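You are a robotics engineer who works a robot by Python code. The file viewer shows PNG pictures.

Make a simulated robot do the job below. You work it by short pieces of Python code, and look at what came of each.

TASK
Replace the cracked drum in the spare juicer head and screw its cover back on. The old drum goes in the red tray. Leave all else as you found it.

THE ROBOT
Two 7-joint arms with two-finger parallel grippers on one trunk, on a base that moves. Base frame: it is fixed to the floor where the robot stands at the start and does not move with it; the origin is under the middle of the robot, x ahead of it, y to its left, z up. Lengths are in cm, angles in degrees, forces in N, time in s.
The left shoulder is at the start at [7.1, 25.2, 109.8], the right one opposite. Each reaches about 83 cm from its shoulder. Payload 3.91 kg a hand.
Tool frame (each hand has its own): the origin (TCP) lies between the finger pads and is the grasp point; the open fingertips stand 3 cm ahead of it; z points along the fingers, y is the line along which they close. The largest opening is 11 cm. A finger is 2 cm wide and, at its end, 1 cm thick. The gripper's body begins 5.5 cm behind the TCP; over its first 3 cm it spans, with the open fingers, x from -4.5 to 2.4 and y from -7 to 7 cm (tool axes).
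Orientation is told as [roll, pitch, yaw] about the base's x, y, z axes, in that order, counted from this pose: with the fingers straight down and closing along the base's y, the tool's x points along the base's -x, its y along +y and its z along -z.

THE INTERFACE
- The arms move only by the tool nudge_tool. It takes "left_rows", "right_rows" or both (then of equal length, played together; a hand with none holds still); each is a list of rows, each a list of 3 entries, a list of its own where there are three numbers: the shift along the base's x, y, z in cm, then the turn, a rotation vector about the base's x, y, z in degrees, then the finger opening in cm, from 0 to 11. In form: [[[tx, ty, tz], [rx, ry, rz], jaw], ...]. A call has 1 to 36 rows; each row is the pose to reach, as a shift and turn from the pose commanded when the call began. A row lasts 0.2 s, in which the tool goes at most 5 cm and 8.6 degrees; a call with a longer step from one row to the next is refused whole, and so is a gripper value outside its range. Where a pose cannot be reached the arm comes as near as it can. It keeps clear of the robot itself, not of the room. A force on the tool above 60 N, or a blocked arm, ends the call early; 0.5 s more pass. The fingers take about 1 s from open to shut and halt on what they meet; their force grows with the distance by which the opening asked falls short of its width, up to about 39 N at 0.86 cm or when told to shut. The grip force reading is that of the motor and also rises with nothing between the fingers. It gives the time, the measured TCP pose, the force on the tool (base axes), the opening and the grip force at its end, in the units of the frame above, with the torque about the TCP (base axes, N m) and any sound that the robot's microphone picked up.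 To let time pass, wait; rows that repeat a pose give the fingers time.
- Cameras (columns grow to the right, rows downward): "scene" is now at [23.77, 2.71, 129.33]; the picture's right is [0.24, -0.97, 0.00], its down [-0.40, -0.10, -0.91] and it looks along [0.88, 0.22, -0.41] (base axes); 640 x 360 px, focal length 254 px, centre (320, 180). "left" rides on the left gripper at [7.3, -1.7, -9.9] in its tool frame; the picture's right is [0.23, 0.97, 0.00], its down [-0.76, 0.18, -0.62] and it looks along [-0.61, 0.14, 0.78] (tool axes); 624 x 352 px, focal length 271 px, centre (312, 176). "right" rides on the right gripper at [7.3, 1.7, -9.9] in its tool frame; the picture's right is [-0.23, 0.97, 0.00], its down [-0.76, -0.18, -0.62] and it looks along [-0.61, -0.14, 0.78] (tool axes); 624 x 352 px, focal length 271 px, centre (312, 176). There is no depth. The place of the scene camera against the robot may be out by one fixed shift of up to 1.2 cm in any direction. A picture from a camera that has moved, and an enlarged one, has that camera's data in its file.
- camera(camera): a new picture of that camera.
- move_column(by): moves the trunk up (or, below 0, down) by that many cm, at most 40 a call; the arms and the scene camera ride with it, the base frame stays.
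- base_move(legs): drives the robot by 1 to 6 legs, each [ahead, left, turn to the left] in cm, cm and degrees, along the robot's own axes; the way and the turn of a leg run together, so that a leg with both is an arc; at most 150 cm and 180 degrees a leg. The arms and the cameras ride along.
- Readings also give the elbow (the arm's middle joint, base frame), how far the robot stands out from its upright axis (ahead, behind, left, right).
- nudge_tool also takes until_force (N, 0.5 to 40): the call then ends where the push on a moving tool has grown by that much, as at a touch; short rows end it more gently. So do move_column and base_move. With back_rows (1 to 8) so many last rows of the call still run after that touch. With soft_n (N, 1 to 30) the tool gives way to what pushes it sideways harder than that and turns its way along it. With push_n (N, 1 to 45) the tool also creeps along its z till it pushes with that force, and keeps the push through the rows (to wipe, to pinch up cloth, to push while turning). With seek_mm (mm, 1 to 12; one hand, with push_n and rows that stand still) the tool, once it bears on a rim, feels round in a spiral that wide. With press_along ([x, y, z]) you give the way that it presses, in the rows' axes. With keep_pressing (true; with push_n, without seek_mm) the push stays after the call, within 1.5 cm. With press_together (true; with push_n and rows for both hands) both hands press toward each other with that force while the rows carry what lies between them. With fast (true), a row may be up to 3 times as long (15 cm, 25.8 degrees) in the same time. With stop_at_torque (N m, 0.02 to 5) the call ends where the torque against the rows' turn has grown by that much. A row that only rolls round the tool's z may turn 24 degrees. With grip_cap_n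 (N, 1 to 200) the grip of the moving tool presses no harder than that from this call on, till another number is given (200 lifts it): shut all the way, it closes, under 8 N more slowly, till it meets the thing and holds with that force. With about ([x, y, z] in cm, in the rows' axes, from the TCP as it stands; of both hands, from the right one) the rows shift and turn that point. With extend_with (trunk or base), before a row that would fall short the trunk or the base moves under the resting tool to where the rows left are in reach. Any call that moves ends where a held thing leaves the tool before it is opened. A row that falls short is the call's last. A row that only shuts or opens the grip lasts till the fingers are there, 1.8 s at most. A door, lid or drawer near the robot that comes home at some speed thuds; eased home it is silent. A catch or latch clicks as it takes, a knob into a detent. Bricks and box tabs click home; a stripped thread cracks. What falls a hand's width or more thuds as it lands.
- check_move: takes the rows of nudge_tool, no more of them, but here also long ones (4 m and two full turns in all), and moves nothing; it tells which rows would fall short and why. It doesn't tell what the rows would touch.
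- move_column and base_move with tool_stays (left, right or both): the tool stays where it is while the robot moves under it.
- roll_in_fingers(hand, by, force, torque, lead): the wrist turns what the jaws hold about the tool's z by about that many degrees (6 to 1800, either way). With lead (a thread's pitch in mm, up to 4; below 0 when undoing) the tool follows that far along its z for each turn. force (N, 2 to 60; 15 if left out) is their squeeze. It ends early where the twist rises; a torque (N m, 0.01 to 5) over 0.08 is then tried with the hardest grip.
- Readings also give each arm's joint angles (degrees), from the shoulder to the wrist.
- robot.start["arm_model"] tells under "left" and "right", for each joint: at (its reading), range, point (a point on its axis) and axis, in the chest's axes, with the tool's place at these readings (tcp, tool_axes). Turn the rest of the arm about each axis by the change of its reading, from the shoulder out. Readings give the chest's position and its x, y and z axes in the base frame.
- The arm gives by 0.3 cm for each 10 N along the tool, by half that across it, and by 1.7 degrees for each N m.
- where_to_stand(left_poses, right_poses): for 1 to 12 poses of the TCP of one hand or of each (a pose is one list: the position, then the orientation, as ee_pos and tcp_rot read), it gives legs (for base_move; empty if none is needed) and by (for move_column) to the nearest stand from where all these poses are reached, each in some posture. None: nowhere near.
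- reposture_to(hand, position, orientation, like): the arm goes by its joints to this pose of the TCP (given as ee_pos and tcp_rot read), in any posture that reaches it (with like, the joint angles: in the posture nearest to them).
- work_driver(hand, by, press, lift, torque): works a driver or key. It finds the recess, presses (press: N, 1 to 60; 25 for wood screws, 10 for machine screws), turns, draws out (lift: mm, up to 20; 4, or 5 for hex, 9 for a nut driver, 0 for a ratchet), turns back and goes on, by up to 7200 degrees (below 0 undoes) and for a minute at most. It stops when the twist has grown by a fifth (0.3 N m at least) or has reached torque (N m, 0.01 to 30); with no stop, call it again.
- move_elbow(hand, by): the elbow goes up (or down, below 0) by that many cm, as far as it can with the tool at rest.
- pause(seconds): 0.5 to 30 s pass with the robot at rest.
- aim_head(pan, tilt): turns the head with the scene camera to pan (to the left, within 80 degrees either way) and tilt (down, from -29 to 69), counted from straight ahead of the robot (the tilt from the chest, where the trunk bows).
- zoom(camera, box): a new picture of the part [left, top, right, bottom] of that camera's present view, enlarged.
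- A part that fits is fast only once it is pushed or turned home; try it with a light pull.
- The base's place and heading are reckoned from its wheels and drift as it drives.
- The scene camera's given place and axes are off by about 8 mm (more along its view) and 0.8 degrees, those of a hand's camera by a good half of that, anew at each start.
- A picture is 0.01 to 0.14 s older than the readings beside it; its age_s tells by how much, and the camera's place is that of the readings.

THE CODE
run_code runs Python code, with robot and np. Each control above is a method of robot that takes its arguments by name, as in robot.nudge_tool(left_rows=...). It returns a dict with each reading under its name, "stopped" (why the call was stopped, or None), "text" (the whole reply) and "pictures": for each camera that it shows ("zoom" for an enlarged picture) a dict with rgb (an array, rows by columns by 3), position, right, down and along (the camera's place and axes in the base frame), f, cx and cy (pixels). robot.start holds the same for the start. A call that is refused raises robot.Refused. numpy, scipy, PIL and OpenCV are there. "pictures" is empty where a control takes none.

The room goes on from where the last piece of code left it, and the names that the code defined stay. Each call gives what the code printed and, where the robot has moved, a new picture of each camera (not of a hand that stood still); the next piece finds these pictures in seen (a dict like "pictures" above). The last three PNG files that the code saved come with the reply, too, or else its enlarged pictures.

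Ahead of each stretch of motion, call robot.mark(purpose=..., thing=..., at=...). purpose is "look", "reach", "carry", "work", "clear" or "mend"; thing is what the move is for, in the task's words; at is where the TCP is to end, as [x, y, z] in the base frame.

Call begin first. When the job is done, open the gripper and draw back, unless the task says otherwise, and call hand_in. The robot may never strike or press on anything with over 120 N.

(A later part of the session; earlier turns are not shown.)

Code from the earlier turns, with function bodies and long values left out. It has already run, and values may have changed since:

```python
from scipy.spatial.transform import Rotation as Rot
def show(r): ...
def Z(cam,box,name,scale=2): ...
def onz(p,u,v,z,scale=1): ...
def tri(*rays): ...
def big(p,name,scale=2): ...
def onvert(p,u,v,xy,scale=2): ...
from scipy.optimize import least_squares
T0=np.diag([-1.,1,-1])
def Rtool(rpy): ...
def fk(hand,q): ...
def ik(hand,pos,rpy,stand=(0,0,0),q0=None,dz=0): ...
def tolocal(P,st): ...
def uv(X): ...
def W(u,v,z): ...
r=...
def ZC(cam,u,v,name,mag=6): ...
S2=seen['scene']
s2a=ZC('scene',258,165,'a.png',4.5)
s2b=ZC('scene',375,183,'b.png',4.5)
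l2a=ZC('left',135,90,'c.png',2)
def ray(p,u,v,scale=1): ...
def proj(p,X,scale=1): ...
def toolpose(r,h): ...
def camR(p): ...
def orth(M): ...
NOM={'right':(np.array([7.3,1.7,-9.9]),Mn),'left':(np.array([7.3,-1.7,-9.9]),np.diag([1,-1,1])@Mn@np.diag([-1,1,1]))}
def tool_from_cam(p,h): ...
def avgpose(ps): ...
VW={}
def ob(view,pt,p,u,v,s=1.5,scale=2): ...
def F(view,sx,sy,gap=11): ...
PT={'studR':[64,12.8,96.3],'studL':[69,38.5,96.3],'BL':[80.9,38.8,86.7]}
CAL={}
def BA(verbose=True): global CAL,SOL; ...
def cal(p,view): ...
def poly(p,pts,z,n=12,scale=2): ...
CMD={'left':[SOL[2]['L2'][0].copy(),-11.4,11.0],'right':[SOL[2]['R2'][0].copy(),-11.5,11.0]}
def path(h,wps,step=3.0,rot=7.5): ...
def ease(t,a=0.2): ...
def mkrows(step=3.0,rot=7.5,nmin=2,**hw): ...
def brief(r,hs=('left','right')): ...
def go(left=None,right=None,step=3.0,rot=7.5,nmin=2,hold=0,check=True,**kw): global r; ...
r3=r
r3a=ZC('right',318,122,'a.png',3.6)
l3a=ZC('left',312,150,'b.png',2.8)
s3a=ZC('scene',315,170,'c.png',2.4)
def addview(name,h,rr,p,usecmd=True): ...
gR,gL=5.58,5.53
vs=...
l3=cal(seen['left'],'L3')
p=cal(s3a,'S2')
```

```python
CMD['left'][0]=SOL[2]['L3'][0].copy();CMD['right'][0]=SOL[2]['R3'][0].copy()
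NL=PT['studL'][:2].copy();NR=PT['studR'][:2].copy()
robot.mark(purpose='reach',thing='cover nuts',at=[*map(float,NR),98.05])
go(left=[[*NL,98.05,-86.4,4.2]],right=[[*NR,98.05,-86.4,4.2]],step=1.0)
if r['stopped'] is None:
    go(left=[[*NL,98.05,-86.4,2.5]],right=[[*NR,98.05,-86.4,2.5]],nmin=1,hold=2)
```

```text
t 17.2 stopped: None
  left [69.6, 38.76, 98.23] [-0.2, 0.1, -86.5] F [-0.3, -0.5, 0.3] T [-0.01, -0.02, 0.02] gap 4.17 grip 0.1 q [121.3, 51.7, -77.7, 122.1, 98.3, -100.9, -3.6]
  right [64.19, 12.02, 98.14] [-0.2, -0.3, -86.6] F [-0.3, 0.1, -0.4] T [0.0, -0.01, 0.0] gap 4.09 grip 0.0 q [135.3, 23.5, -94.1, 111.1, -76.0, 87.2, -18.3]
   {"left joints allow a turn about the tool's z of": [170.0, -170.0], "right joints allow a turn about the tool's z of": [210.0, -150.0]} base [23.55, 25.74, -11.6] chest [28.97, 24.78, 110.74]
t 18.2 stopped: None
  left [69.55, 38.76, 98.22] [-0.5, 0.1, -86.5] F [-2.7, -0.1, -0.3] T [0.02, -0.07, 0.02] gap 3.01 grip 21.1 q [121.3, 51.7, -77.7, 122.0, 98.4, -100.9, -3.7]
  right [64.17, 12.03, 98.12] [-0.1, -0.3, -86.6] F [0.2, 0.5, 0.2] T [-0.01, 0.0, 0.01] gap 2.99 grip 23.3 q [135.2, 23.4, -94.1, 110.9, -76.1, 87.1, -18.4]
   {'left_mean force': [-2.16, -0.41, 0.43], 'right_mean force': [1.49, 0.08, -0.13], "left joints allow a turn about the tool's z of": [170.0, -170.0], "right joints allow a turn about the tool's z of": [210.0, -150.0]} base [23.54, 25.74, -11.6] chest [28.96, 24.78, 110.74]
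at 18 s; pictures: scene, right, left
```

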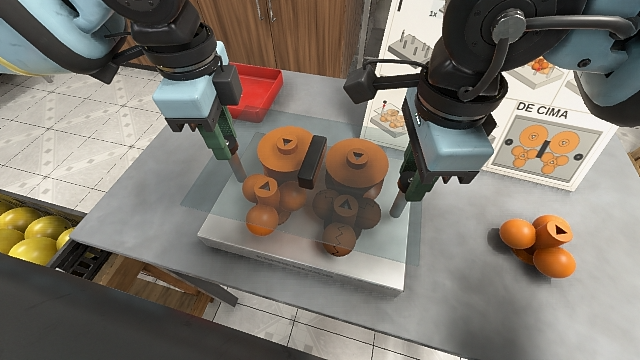

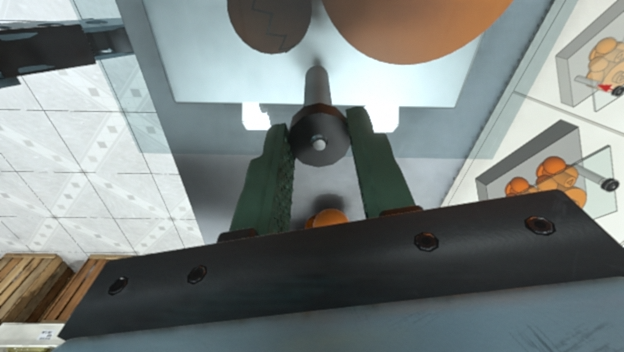

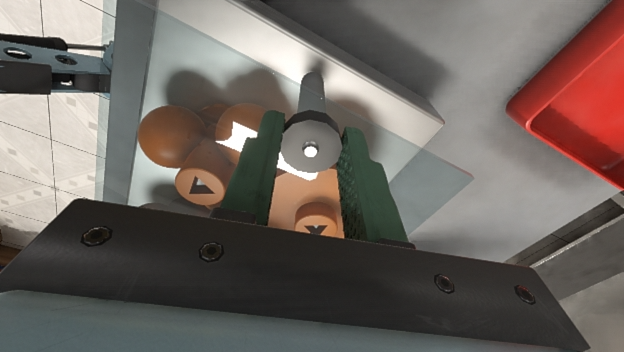

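```python
r4=r
r4a=ZC('right',318,135,'a.png',4); l4a=ZC('left',311,140,'b.png',4)
robot.mark(purpose='work',thing='right cover nut',at=[*map(float,NR),99.0])
r=robot.roll_in_fingers(hand='right',by=-720,lead=-1.25,force=20,torque=0.8)
brief(r);print(r['text'][:600])
r5a=ZC('right',318,135,'c.png',4)
```

```text
t 53.4 stopped: None
  left [69.56, 38.77, 98.22] [-0.6, 0.1, -86.4] F [-0.3, -0.4, 0.7] T [0.0, 0.01, 0.03] gap 2.97 grip 20.4 q [121.2, 51.6, -77.8, 121.9, 98.5, -101.0, -3.6]
  right [64.16, 12.2, 98.38] [-0.1, -0.1, -86.3] F [1.3, 0.6, -0.6] T [-0.01, 0.01, 0.03] gap 4.6 grip 0.1 q [121.0, 22.4, -78.1, 110.8, -84.5, 101.3, -16.2]
   {'left_mean force': [-0.14, -0.1, 0.0], 'right_mean force': [0.03, 0.17, -0.13], 'fingers rolled': -720.0, 'strokes': 6} base [23.55, 25.74, -11.6] chest [29.06, 24.71, 110.88]
time_s: 53.4
left_ee_pos: [69.56, 38.77, 98.22]
left_tcp_rot: [-0.6, 0.1, -86.4]
left_contact_force: [-0.3, -0.4, 0.7]
left_mean force: [-0.14, -0.1, 0.0]
left_ft_torque: [0.0, 0.01, 0.03]
left_finger_gap: 2.97
left_grasp_force: 20.4
left_joint angles: [121.2, 51.6, -77.8, 121.9, 98.5, -101.0, -3.6]
left_elbow: [63.1, 68.06, 111.28]
right_ee_pos: [64.16, 12.2, 98.38]
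right_tcp_rot: [-0.1, -0.1, -86.3]
right_contact_force: [1.3, 0.6, -0.6]
right_mean force: [0.03, 0.17, -0.13]
right_ft_torque: [-0.01, 0.01, 0.03]
right_finger_gap: 4.6
right_grasp_force: 0.1
right_joint angles: [121.0, 22.4, -78
at 53 s; pictures: scene, right, a.png, b.png, c.png
```

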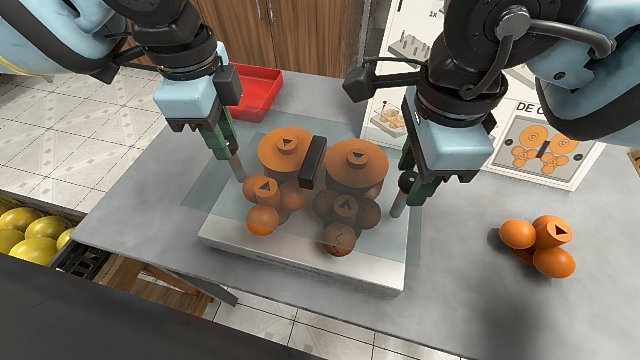

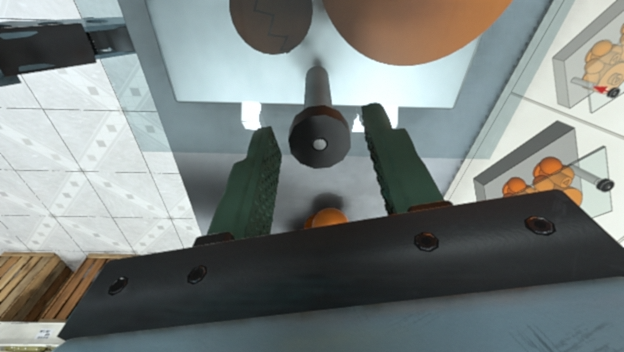

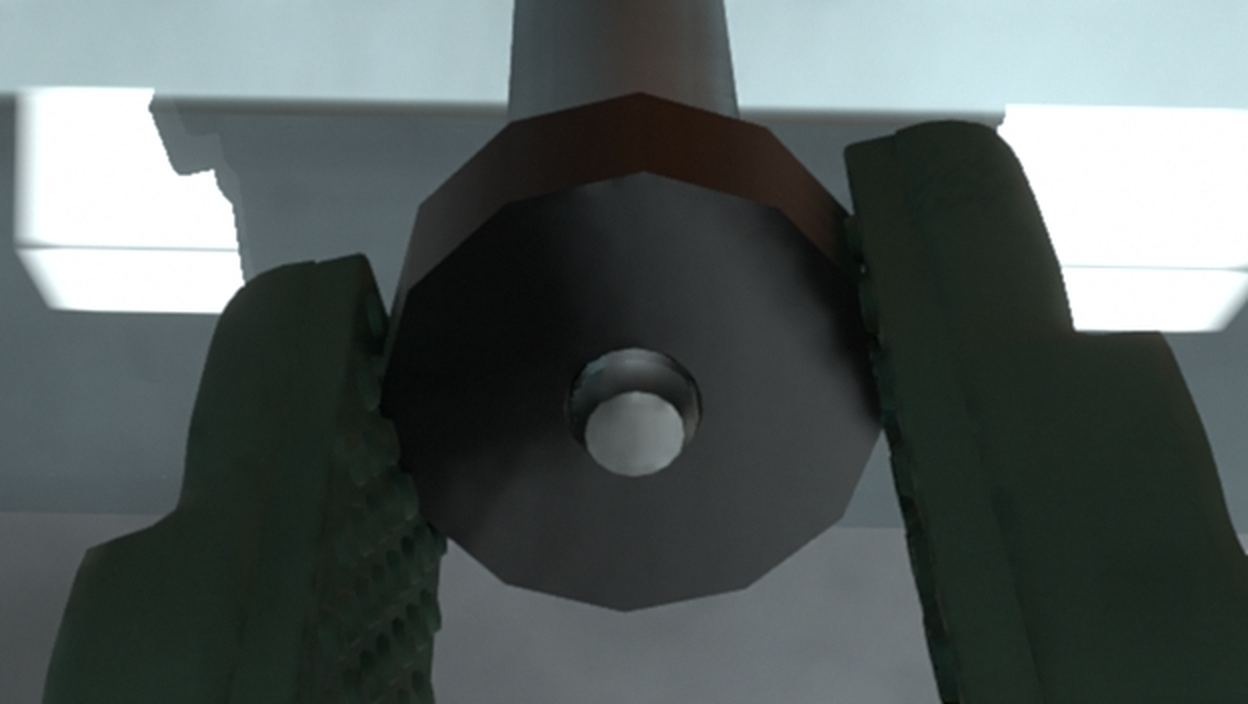

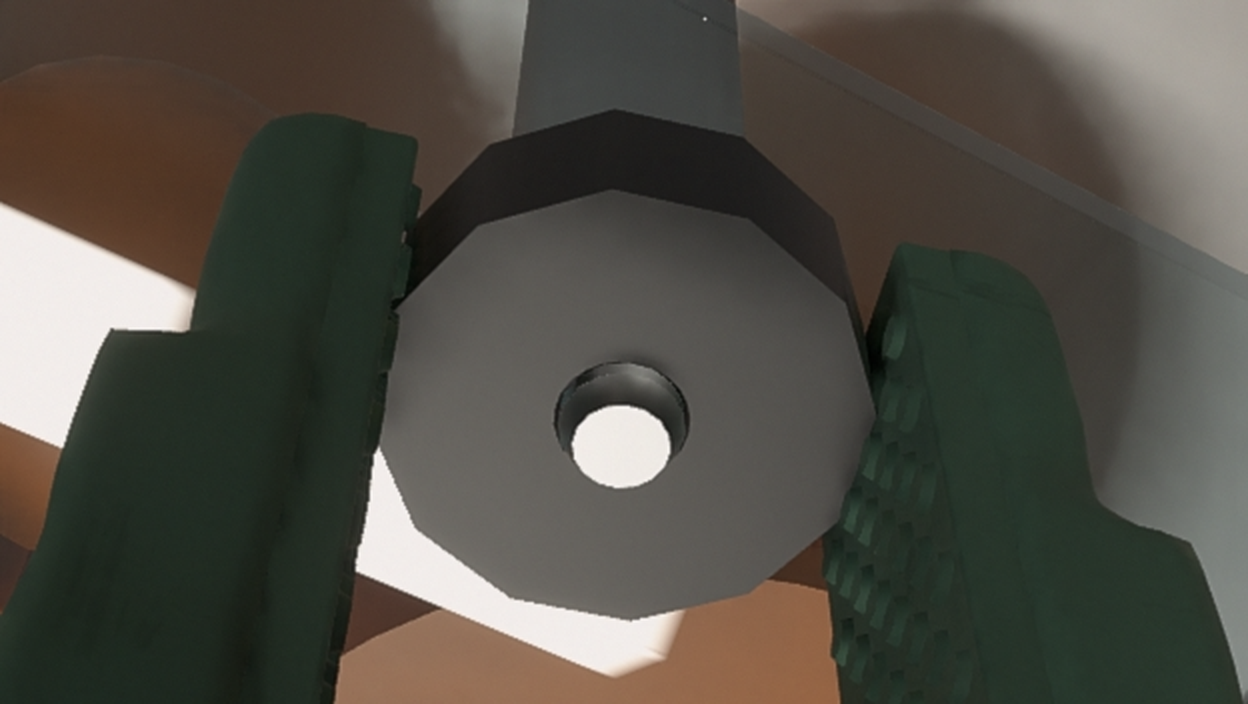

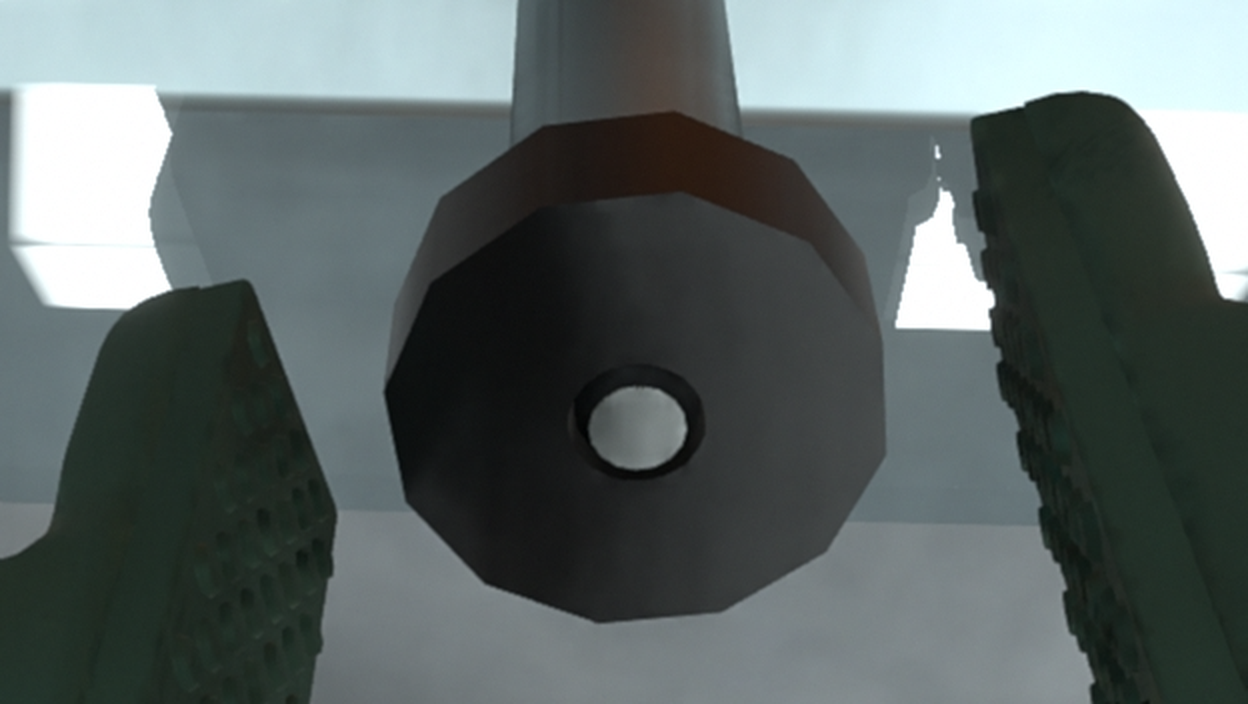

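```python
r=robot.roll_in_fingers(hand='right',by=-1800,lead=-1.25,force=20)
brief(r)
r5a=ZC('right',318,135,'c.png',4); s5=ZC('scene',405,185,'a.png',5)
```

```text
t 73.6 stopped: it has come off its thread and is still held
  left [69.56, 38.77, 98.22] [-0.6, 0.1, -86.4] F [-0.6, -0.4, -0.5] T [-0.01, 0.09, 0.04] gap 2.96 grip 20.4 q [121.3, 51.6, -77.7, 121.9, 98.6, -101.1, -3.6]
  right [64.26, 12.11, 99.01] [-0.1, -0.5, 43.6] F [-0.4, -0.7, -0.7] T [0.0, -0.04, 0.01] gap 2.9 grip 18.1 q [121.6, 22.7, -77.4, 111.0, -84.0, 101.3, -146.1]
   {'fingers rolled': -490.0, 'strokes': 4} base [23.55, 25.74, -11.6] chest [29.07, 24.72, 110.83]
at 74 s; pictures: scene, right, c.png, a.png
```

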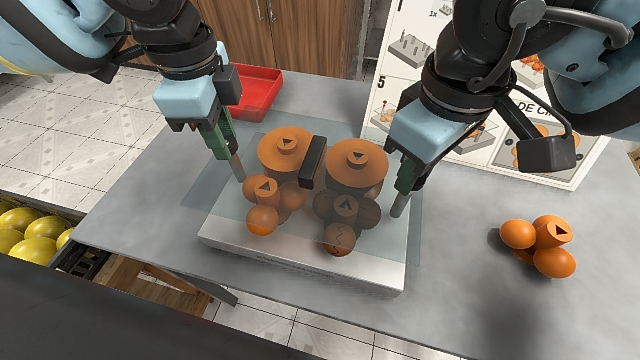

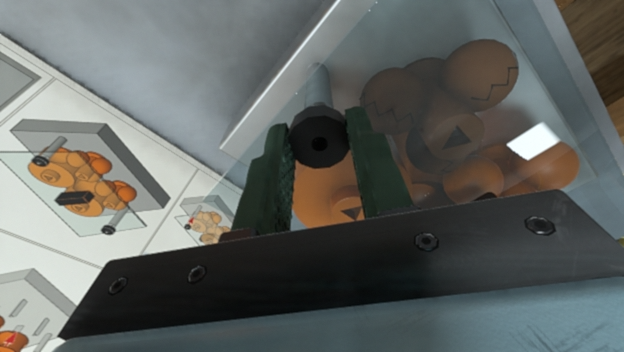

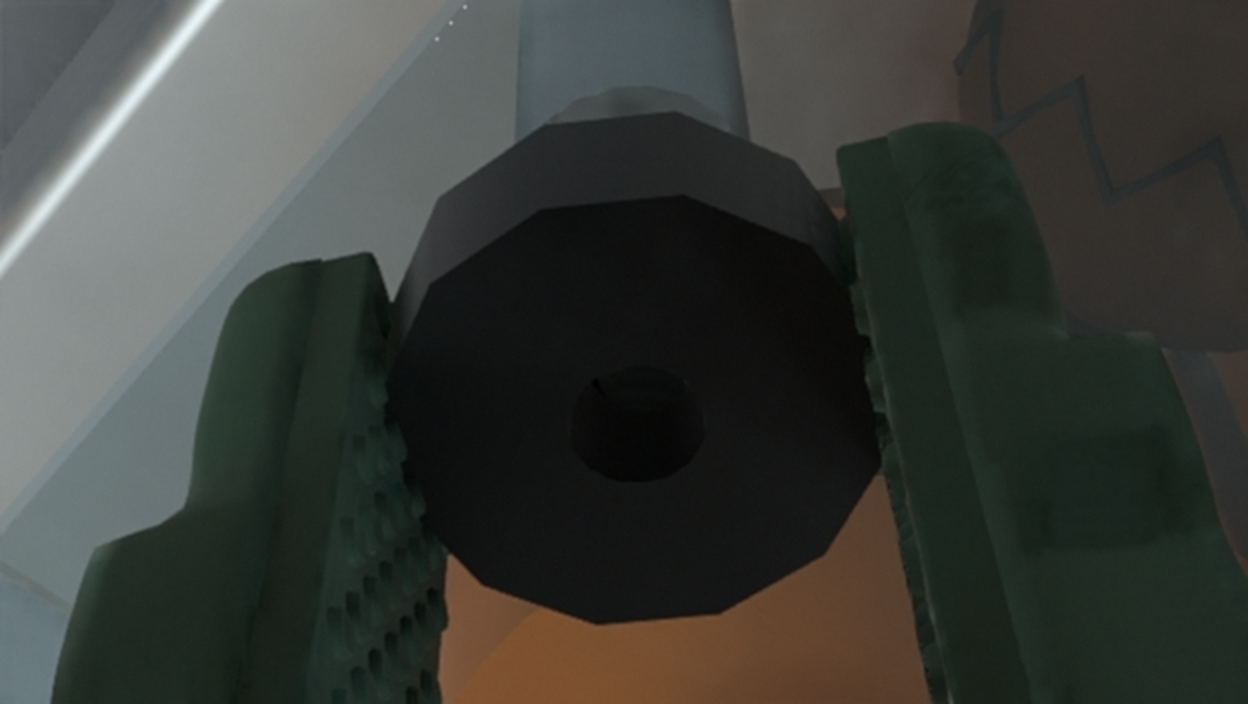

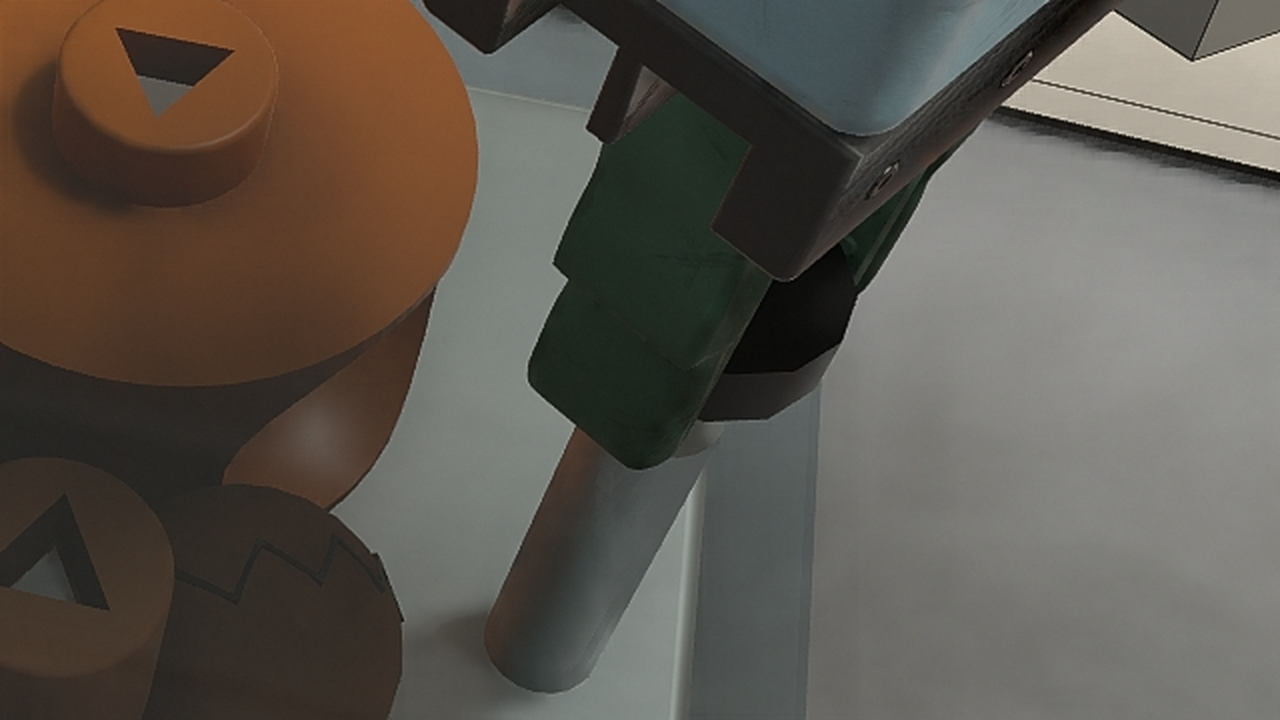

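```python
rRoff=r
robot.mark(purpose='work',thing='left cover nut',at=[*map(float,NL),99.0])
r=robot.roll_in_fingers(hand='left',by=-1800,lead=-1.25,force=20,torque=0.8)
brief(r);rLoff=r
l5a=ZC('left',311,140,'b.png',4)
```

```text
t 121.6 stopped: it has come off its thread and is still held
  left [69.5, 38.68, 99.09] [0.2, 0.7, 64.3] F [-0.4, 0.3, -0.3] T [-0.01, 0.0, 0.03] gap 2.9 grip 19.1 q [111.9, 48.9, -63.5, 121.6, 96.6, -109.6, 148.5]
  right [64.26, 12.11, 99.02] [-0.1, -0.5, 43.6] F [0.5, 0.1, -0.1] T [-0.02, -0.01, -0.05] gap 2.83 grip 38.1 q [122.1, 22.6, -77.0, 110.9, -83.6, 101.7, -146.0]
   {'fingers rolled': -1230.0, 'strokes': 8} base [23.55, 25.74, -11.6] chest [28.93, 24.77, 110.39]
at 122 s; pictures: scene, left, b.png
```

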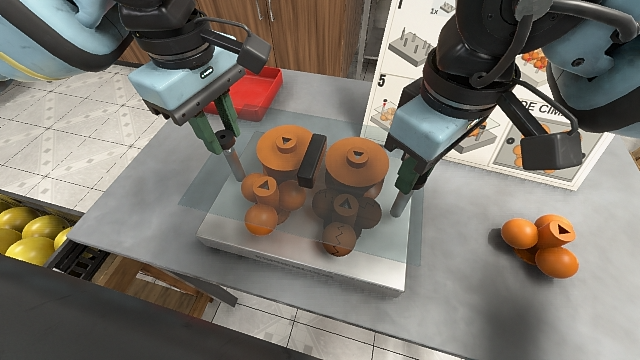

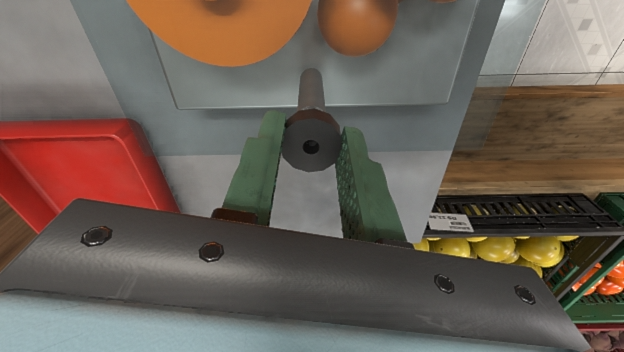

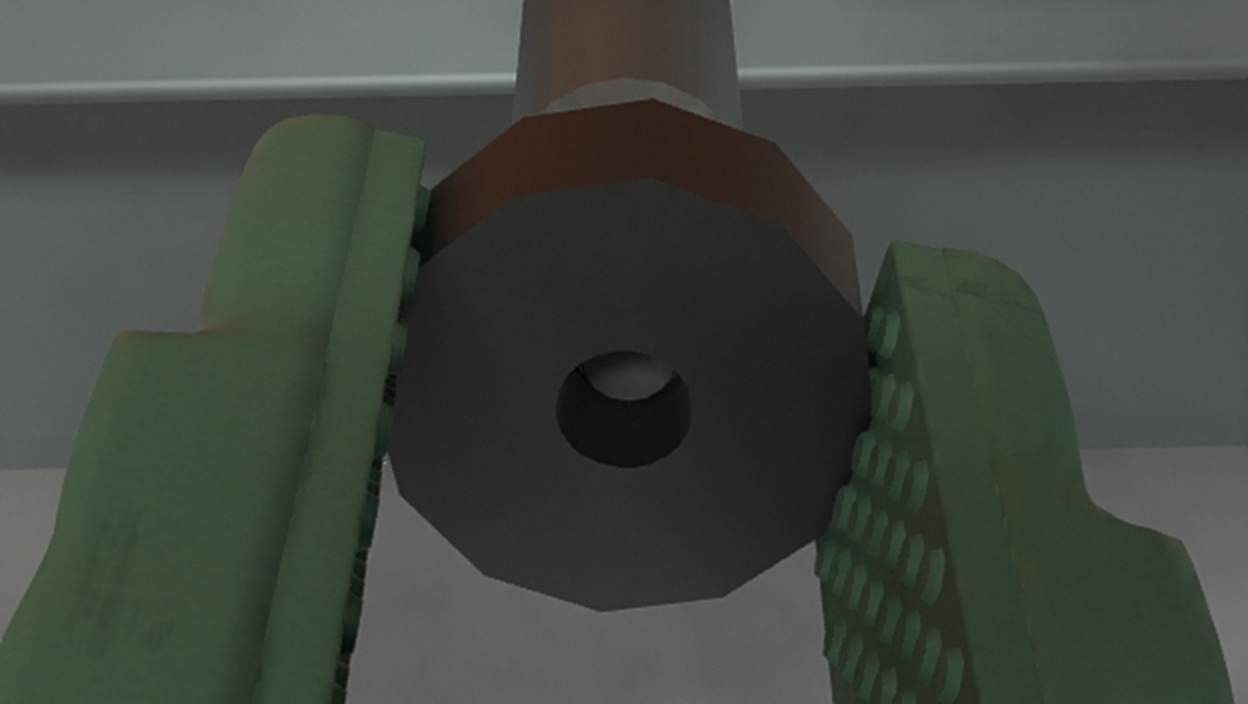

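```python
th=np.radians(-11.4);U=np.array([np.cos(th),np.sin(th)]);V=np.array([-np.sin(th),np.cos(th)])
def calp(p,cam):
    q=dict(p)
    if cam=='scene':
        R=camR(p);P=p['position']+R@CAL[cam][0];R=R@CAL[cam][1]
    else:
        P,R=tool_from_cam(p,cam);P=P+R@(NOM[cam][0]+CAL[cam][0]);R=R@NOM[cam][1]@CAL[cam][1]
    q['position']=P;q['right'],q['down'],q['along']=R.T;return q
c2=cal(S2,'S2')
print('studs',uv(PT['studL']),uv(PT['studR']),'BL',uv(PT['BL']))
print('table',[uv(onz(c2,u,v,82)) for u,v in [(68,238),(185,107),(540,345)]])
print('tray',[uv(onz(c2,u,v,86)) for u,v in [(181,98),(213,60),(284,70),(260,109)]])
print('base',[uv(onz(c2,u,v,86.6)) for u,v in [(196.5,234),(404,291)]])
a=onz(c2,404,291,86.6);print(onvert(c2,396,298,a,1))
print('cover',[uv(onz(c2,u,v,94.63)) for u,v in [(180,204),(245,105),(425,137),(420,265)]])
print('card',[uv(onz(c2,u,v,82)) for u,v in [(360,138),(571,191)]])
print('new',uv((PT['new0']+PT['new1']+PT['new2'])/3))
big(S2,'a.png')
```

```text
studs [60.55 51.65 96.56] [60.54 24.64 96.57] BL [72.24 54.03 86.64]
table [array([43.96, 78.36, 82.  ]), array([80.06, 77.64, 82.  ]), array([48.01,  2.42, 82.  ])]
tray [array([78.79, 75.92, 86.  ]), array([95.35, 76.52, 86.  ]), array([95.65, 56.18, 86.  ]), array([79.81, 56.31, 86.  ])]
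base [array([49.14, 54.11, 86.6 ]), array([49.02, 22.14, 86.6 ])]
[52.37 11.97 81.82]
cover [array([50.19, 53.53, 94.63]), array([70.89, 53.6 , 94.63]), array([70.86, 22.59, 94.63]), array([50.15, 22.54, 94.63])]
card [array([80.53, 33.09, 82.  ]), array([76.85, -8.77, 82.  ])]
new [62.59  1.44 89.07]
at 122 s; pictures: a.png
```

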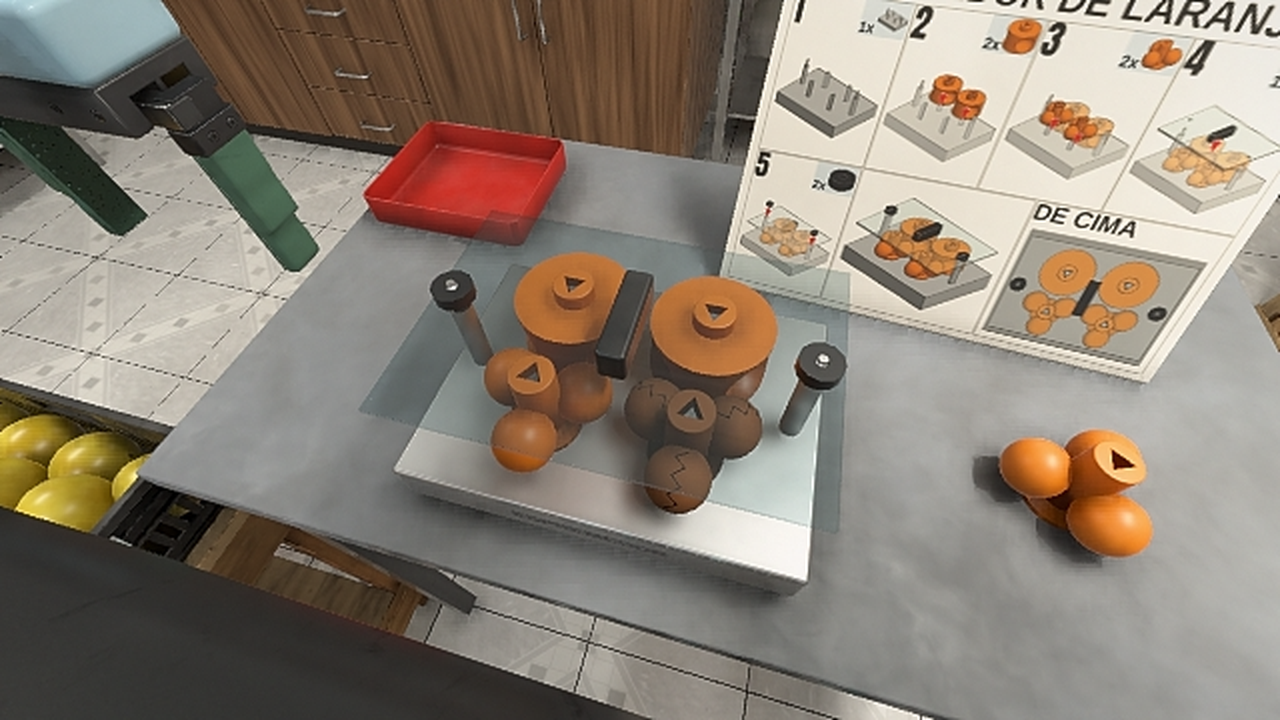

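```python
CMD['left']=[np.array([69.52,38.68,99.07]),64.3,2.4];CMD['right']=[np.array([64.23,12.15,99.02]),43.6,2.4]
OFF={h:[CMD[h][0].copy(),CMD[h][1]] for h in CMD}
PL=W(75.2,66,0)[:2];PR=W(55.5,13,0)[:2]
robot.mark(purpose='carry',thing='cover nuts',at=[*PR,85.5])
l0,r0_=CMD['left'][0][:2],CMD['right'][0][:2]
res=go(left=[[*l0,100.2,64.3,2.4],[*l0,101.6,64.3,2.4],[*W(64,56,102.5),45,2.4],[*W(73.5,65,98),0,2.4],[*PL,90,-11.4,2.4],[*PL,86.6,-11.4,2.4]],
   right=[[*r0_,100.2,43.6,2.4],[*r0_,101.6,43.6,2.4],[*W(59,20.5,102.5),35,2.4],[*W(56,13.8,98),17,2.4],[*PR,90,10.7,2.4],[*PR,86.6,10.7,2.4]],step=2.5)
if res and r['stopped'] is None:
    go(left=[[*PL,84.8,-11.4,2.4]],right=[[*PR,84.8,10.7,2.4]],step=0.2,until_force=3)
```

```text
t 123.2 stopped: stopped in row 6 (left hand): the held thing left the tool; the commanded pose is now the measured one
  left [72.0, 40.78, 102.45] [0.2, 0.7, 53.5] F [-0.7, 0.4, 0.3] T [-0.01, 0.0, 0.01] gap 2.31 grip 0.0 q [125.0, 52.7, -74.6, 115.8, 102.2, -105.7, 130.4]
  right [63.02, 10.51, 102.17] [0.0, -0.6, 40.4] F [0.2, -0.6, 0.6] T [0.04, 0.02, 0.0] gap 2.87 grip 20.4 q [127.7, 25.9, -77.8, 112.7, -77.8, 101.0, -143.3]
   {"left joints allow a turn about the tool's z of": [300.0, -40.0], "right joints allow a turn about the tool's z of": [330.0, -30.0], 'heard': 'thud', 'stopped in row 6 (left hand)': 'the held thing left the tool; the commanded pose is now the measured one'} base [23.54, 25.74, -11.6] chest [28.99, 24.76, 110.64]
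at 123 s; pictures: scene, right, left
```

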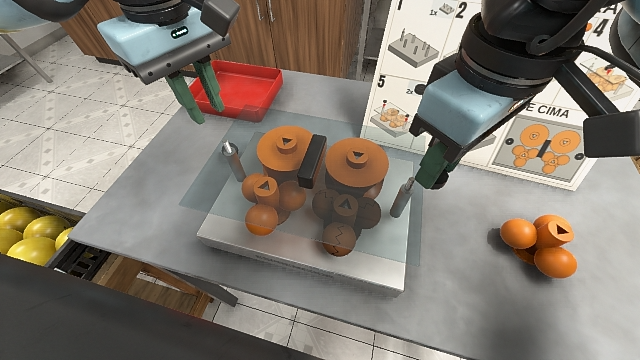

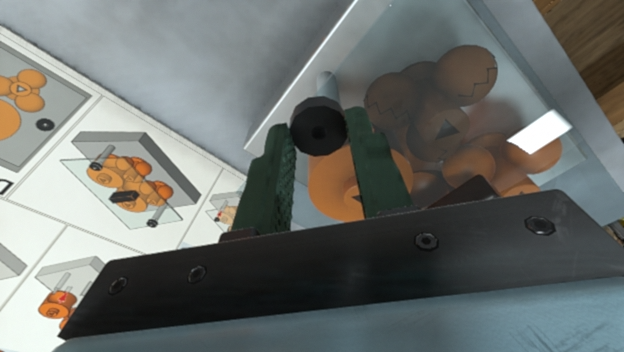

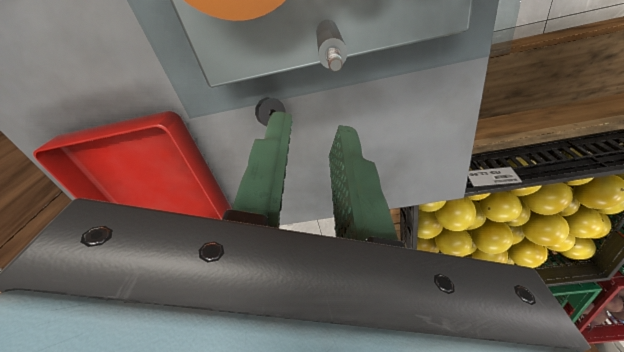

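```python
r6=r
l6a=ZC('left',298,80,'a.png',3); r6a=ZC('right',318,135,'b.png',4); s6a=ZC('scene',222,140,'c.png',4)
```

```text
at 124 s; pictures: a.png, b.png, c.png
```

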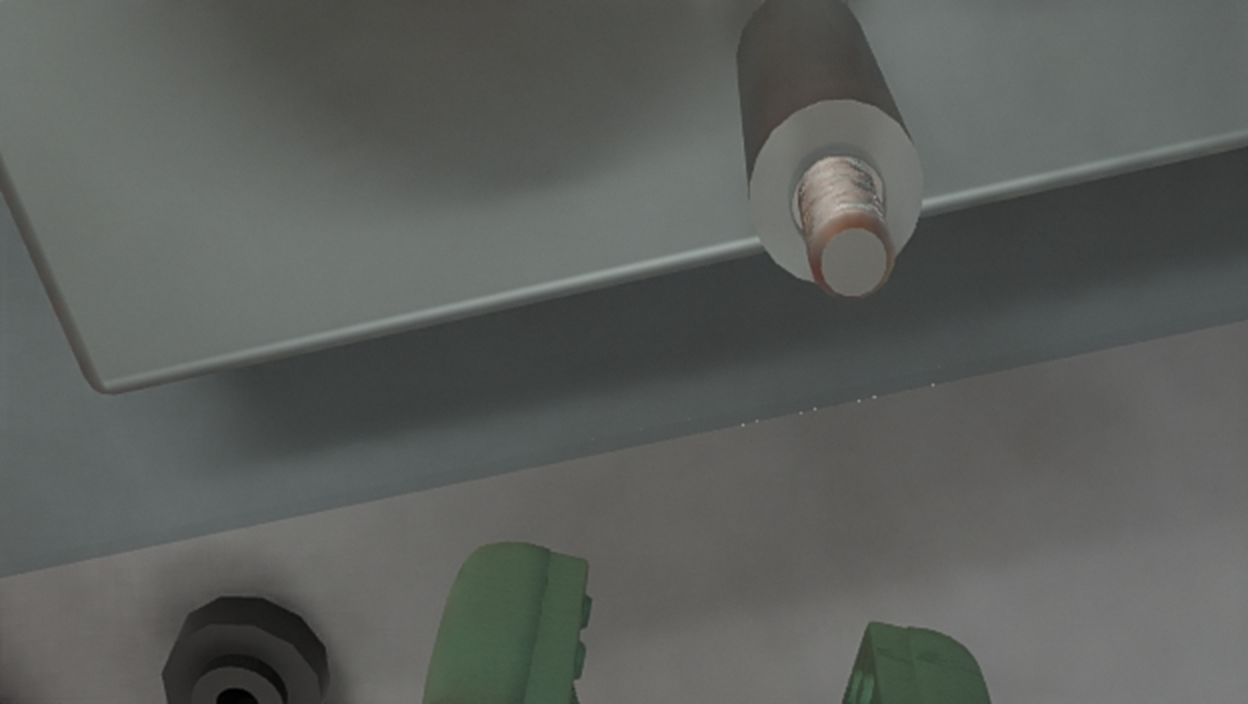

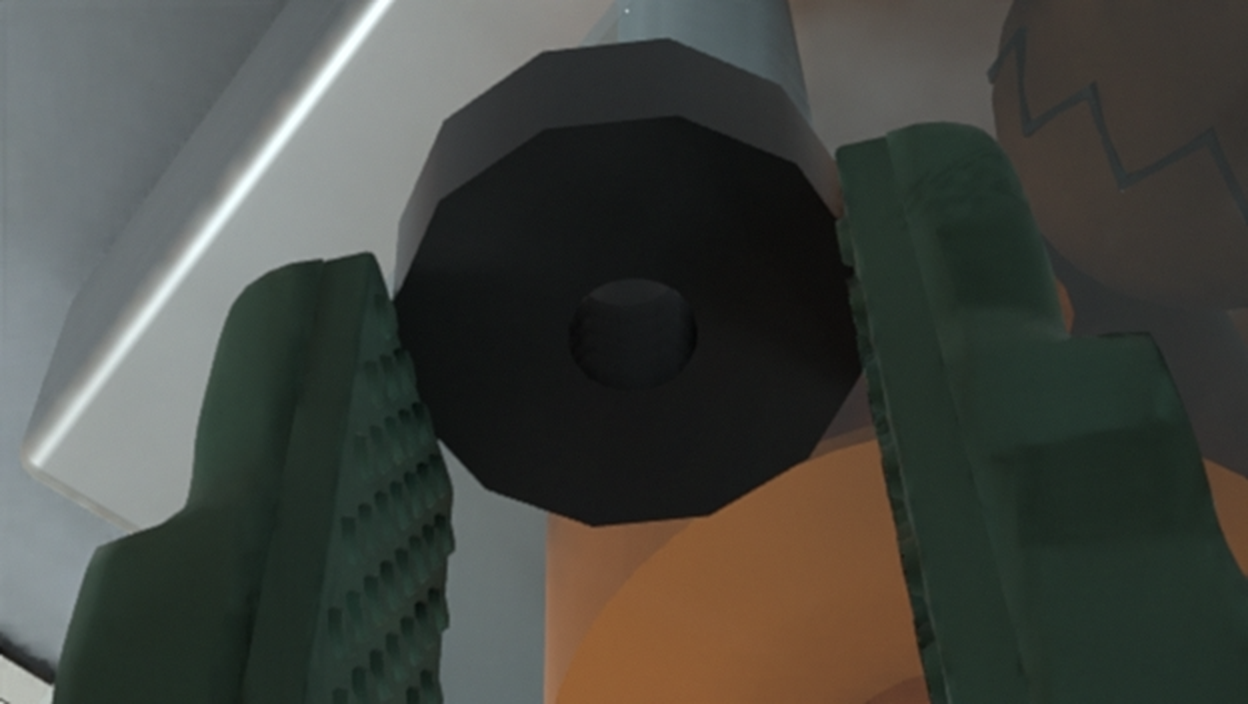

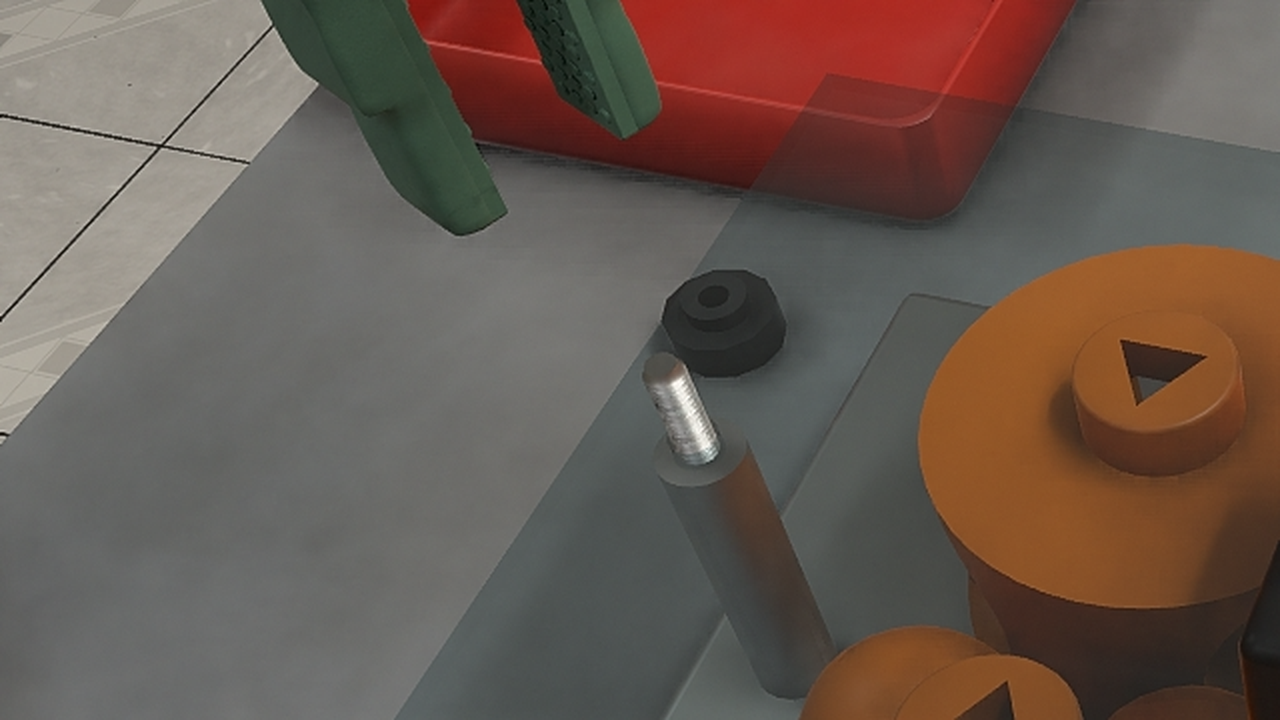

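```python
s6b=ZC('scene',425,180,'a.png',6); l6b=ZC('left',270,110,'b.png',6); l6c=ZC('left',333,50,'c.png',6)
```

```text
at 124 s; pictures: a.png, b.png, c.png
```

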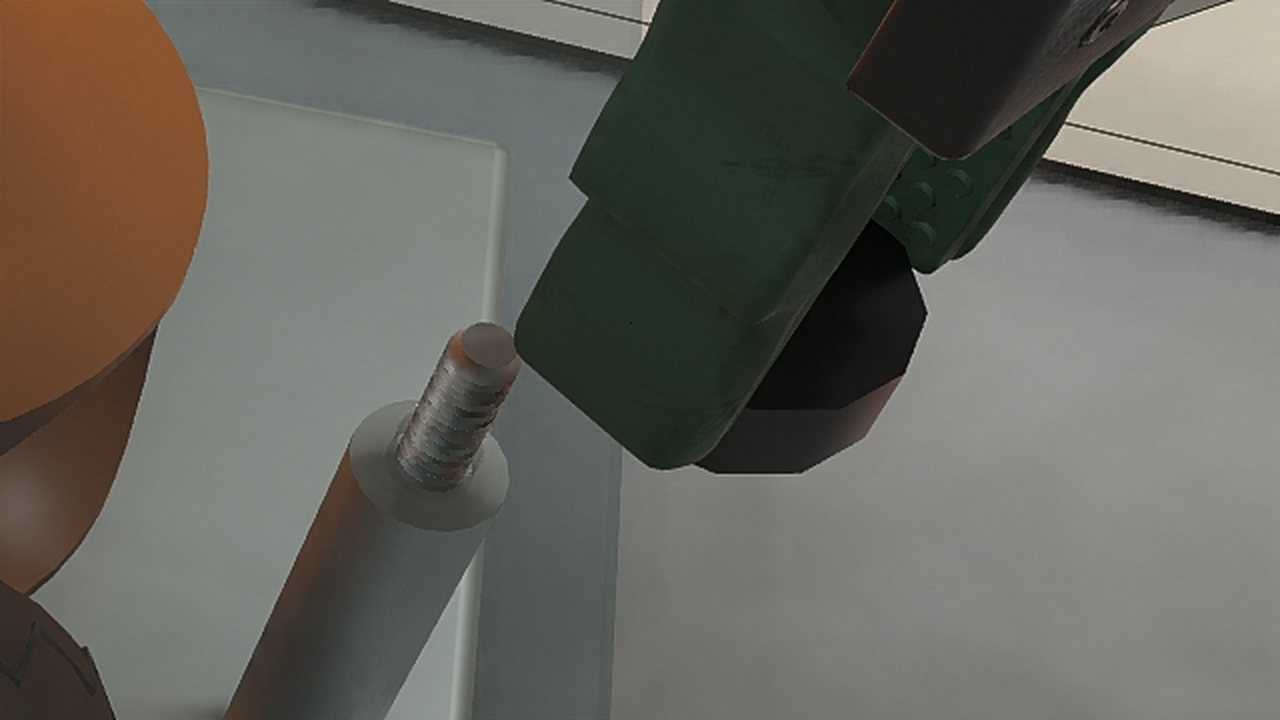

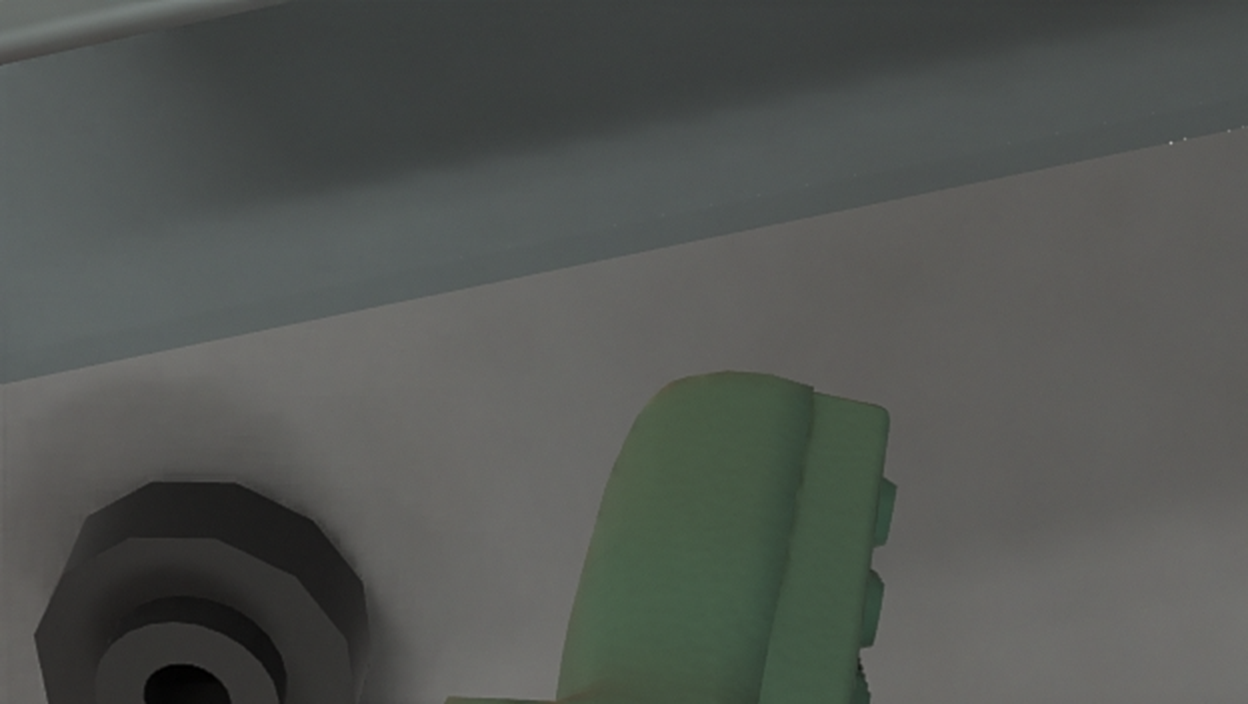

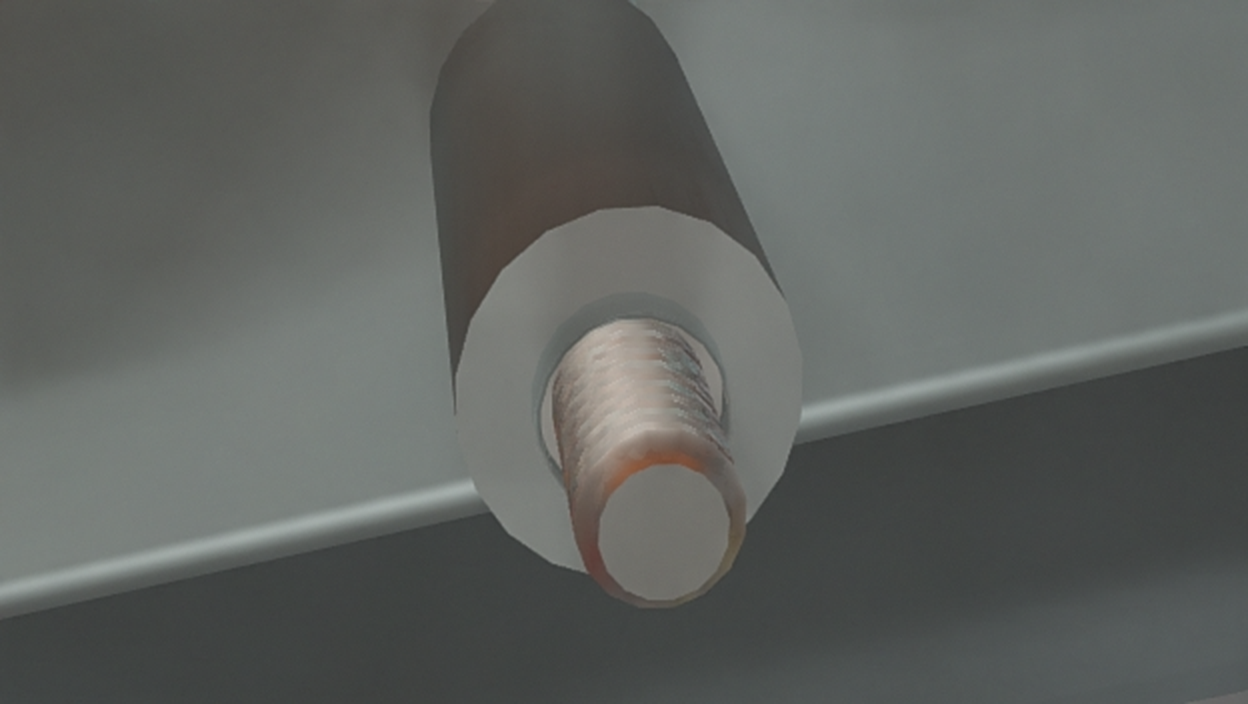

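```python
def toolcam(p,h):
    q=dict(p);q['position']=NOM[h][0]+CAL[h][0];q['right'],q['down'],q['along']=(NOM[h][1]@CAL[h][1]).T;return q
def fitnut(p,top,bot,c0,zs=1,hh=1.1,rad=1.6):
    # top/bot: {index:(u,v)}; zs=+1 if the far face is toward +z of the frame
    best=None
    for sg in (1,-1):
      for a0 in range(0,360,60):
        def f(x):
            R=Rot.from_rotvec([x[3],x[4],0],degrees=True).as_matrix();res=[]
            for D,z in ((top,0),(bot,zs*hh)):
                for k,uv_ in D.items():
                    a=np.radians(x[5]+sg*30*k);res+=list(proj(p,x[:3]+R@[rad*np.cos(a),rad*np.sin(a),z],2)-uv_)
            return res
        s=least_squares(f,[*c0,0,0,a0])
        if best is None or s.cost<best.cost: best=s
    return best.x,np.sqrt(np.mean(best.fun**2)).round(2)
print('R start',fitnut(toolcam(r4a,'right'),{0:(644,171),1:(779,208),4:(840,521),5:(747,588),6:(625,611),7:(506,584),10:(409,291),11:(506,203)},{0:(640,92),1:(767,127),11:(511,122),10:(419,205)},[0,0,2]))
print('R now',fitnut(toolcam(r6a,'right'),{0:(542,130),1:(679,116),2:(797,163),5:(809,459),6:(710,516),7:(593,526),8:(488,490),11:(438,200)},{0:(544,52),1:(668,38),2:(779,84),11:(443,120)},[0,0,2]))
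print('L start',fitnut(toolcam(l4a,'left'),{0:(612,189),1:(749,218),2:(846,302),5:(751,593),6:(631,620),7:(510,597),8:(415,527),11:(479,225)},{0:(615,109),1:(744,137),2:(835,219),11:(490,144)},[0,0,2]))
print('L off',fitnut(toolcam(l5a,'left'),{0:(651,178),1:(781,224),5:(724,597),6:(602,611),7:(484,575),8:(399,494),11:(512,197)},{0:(652,98),1:(775,142),2:(852,233),11:(522,117)},[0,0,2]))
s7=ZC('scene',232,130,'a.png',6); l7=ZC('left',234,108,'b.png',6)
print(tri(ray(calp(s6b,'scene'),488,345,2),ray(cal(r3a,'R3'),628.5,332.5,2)),onz(calp(l6c,'left'),664,532,96.56,2),PT['studL'])
```

```text
R start (array([ 0.14,  0.01,  1.76, -0.25,  0.16, 14.92]), np.float64(0.95))
R now (array([ 0.08,  0.01,  2.77,  0.55,  2.43, -7.36]), np.float64(0.97))
L start (array([ -0.08,  -0.02,   1.87,  -0.63,  -0.04, 344.9 ]), np.float64(0.64))
L off (array([  0.01,  -0.03,   1.85,  -0.81,  -0.  , 352.51]), np.float64(0.53))
(array([64.22, 12.2 , 96.6 ]), [0.0, 0.0]) [69.64 38.55 96.56] [69.56 38.66 96.56]
at 124 s; pictures: a.png, b.png
```

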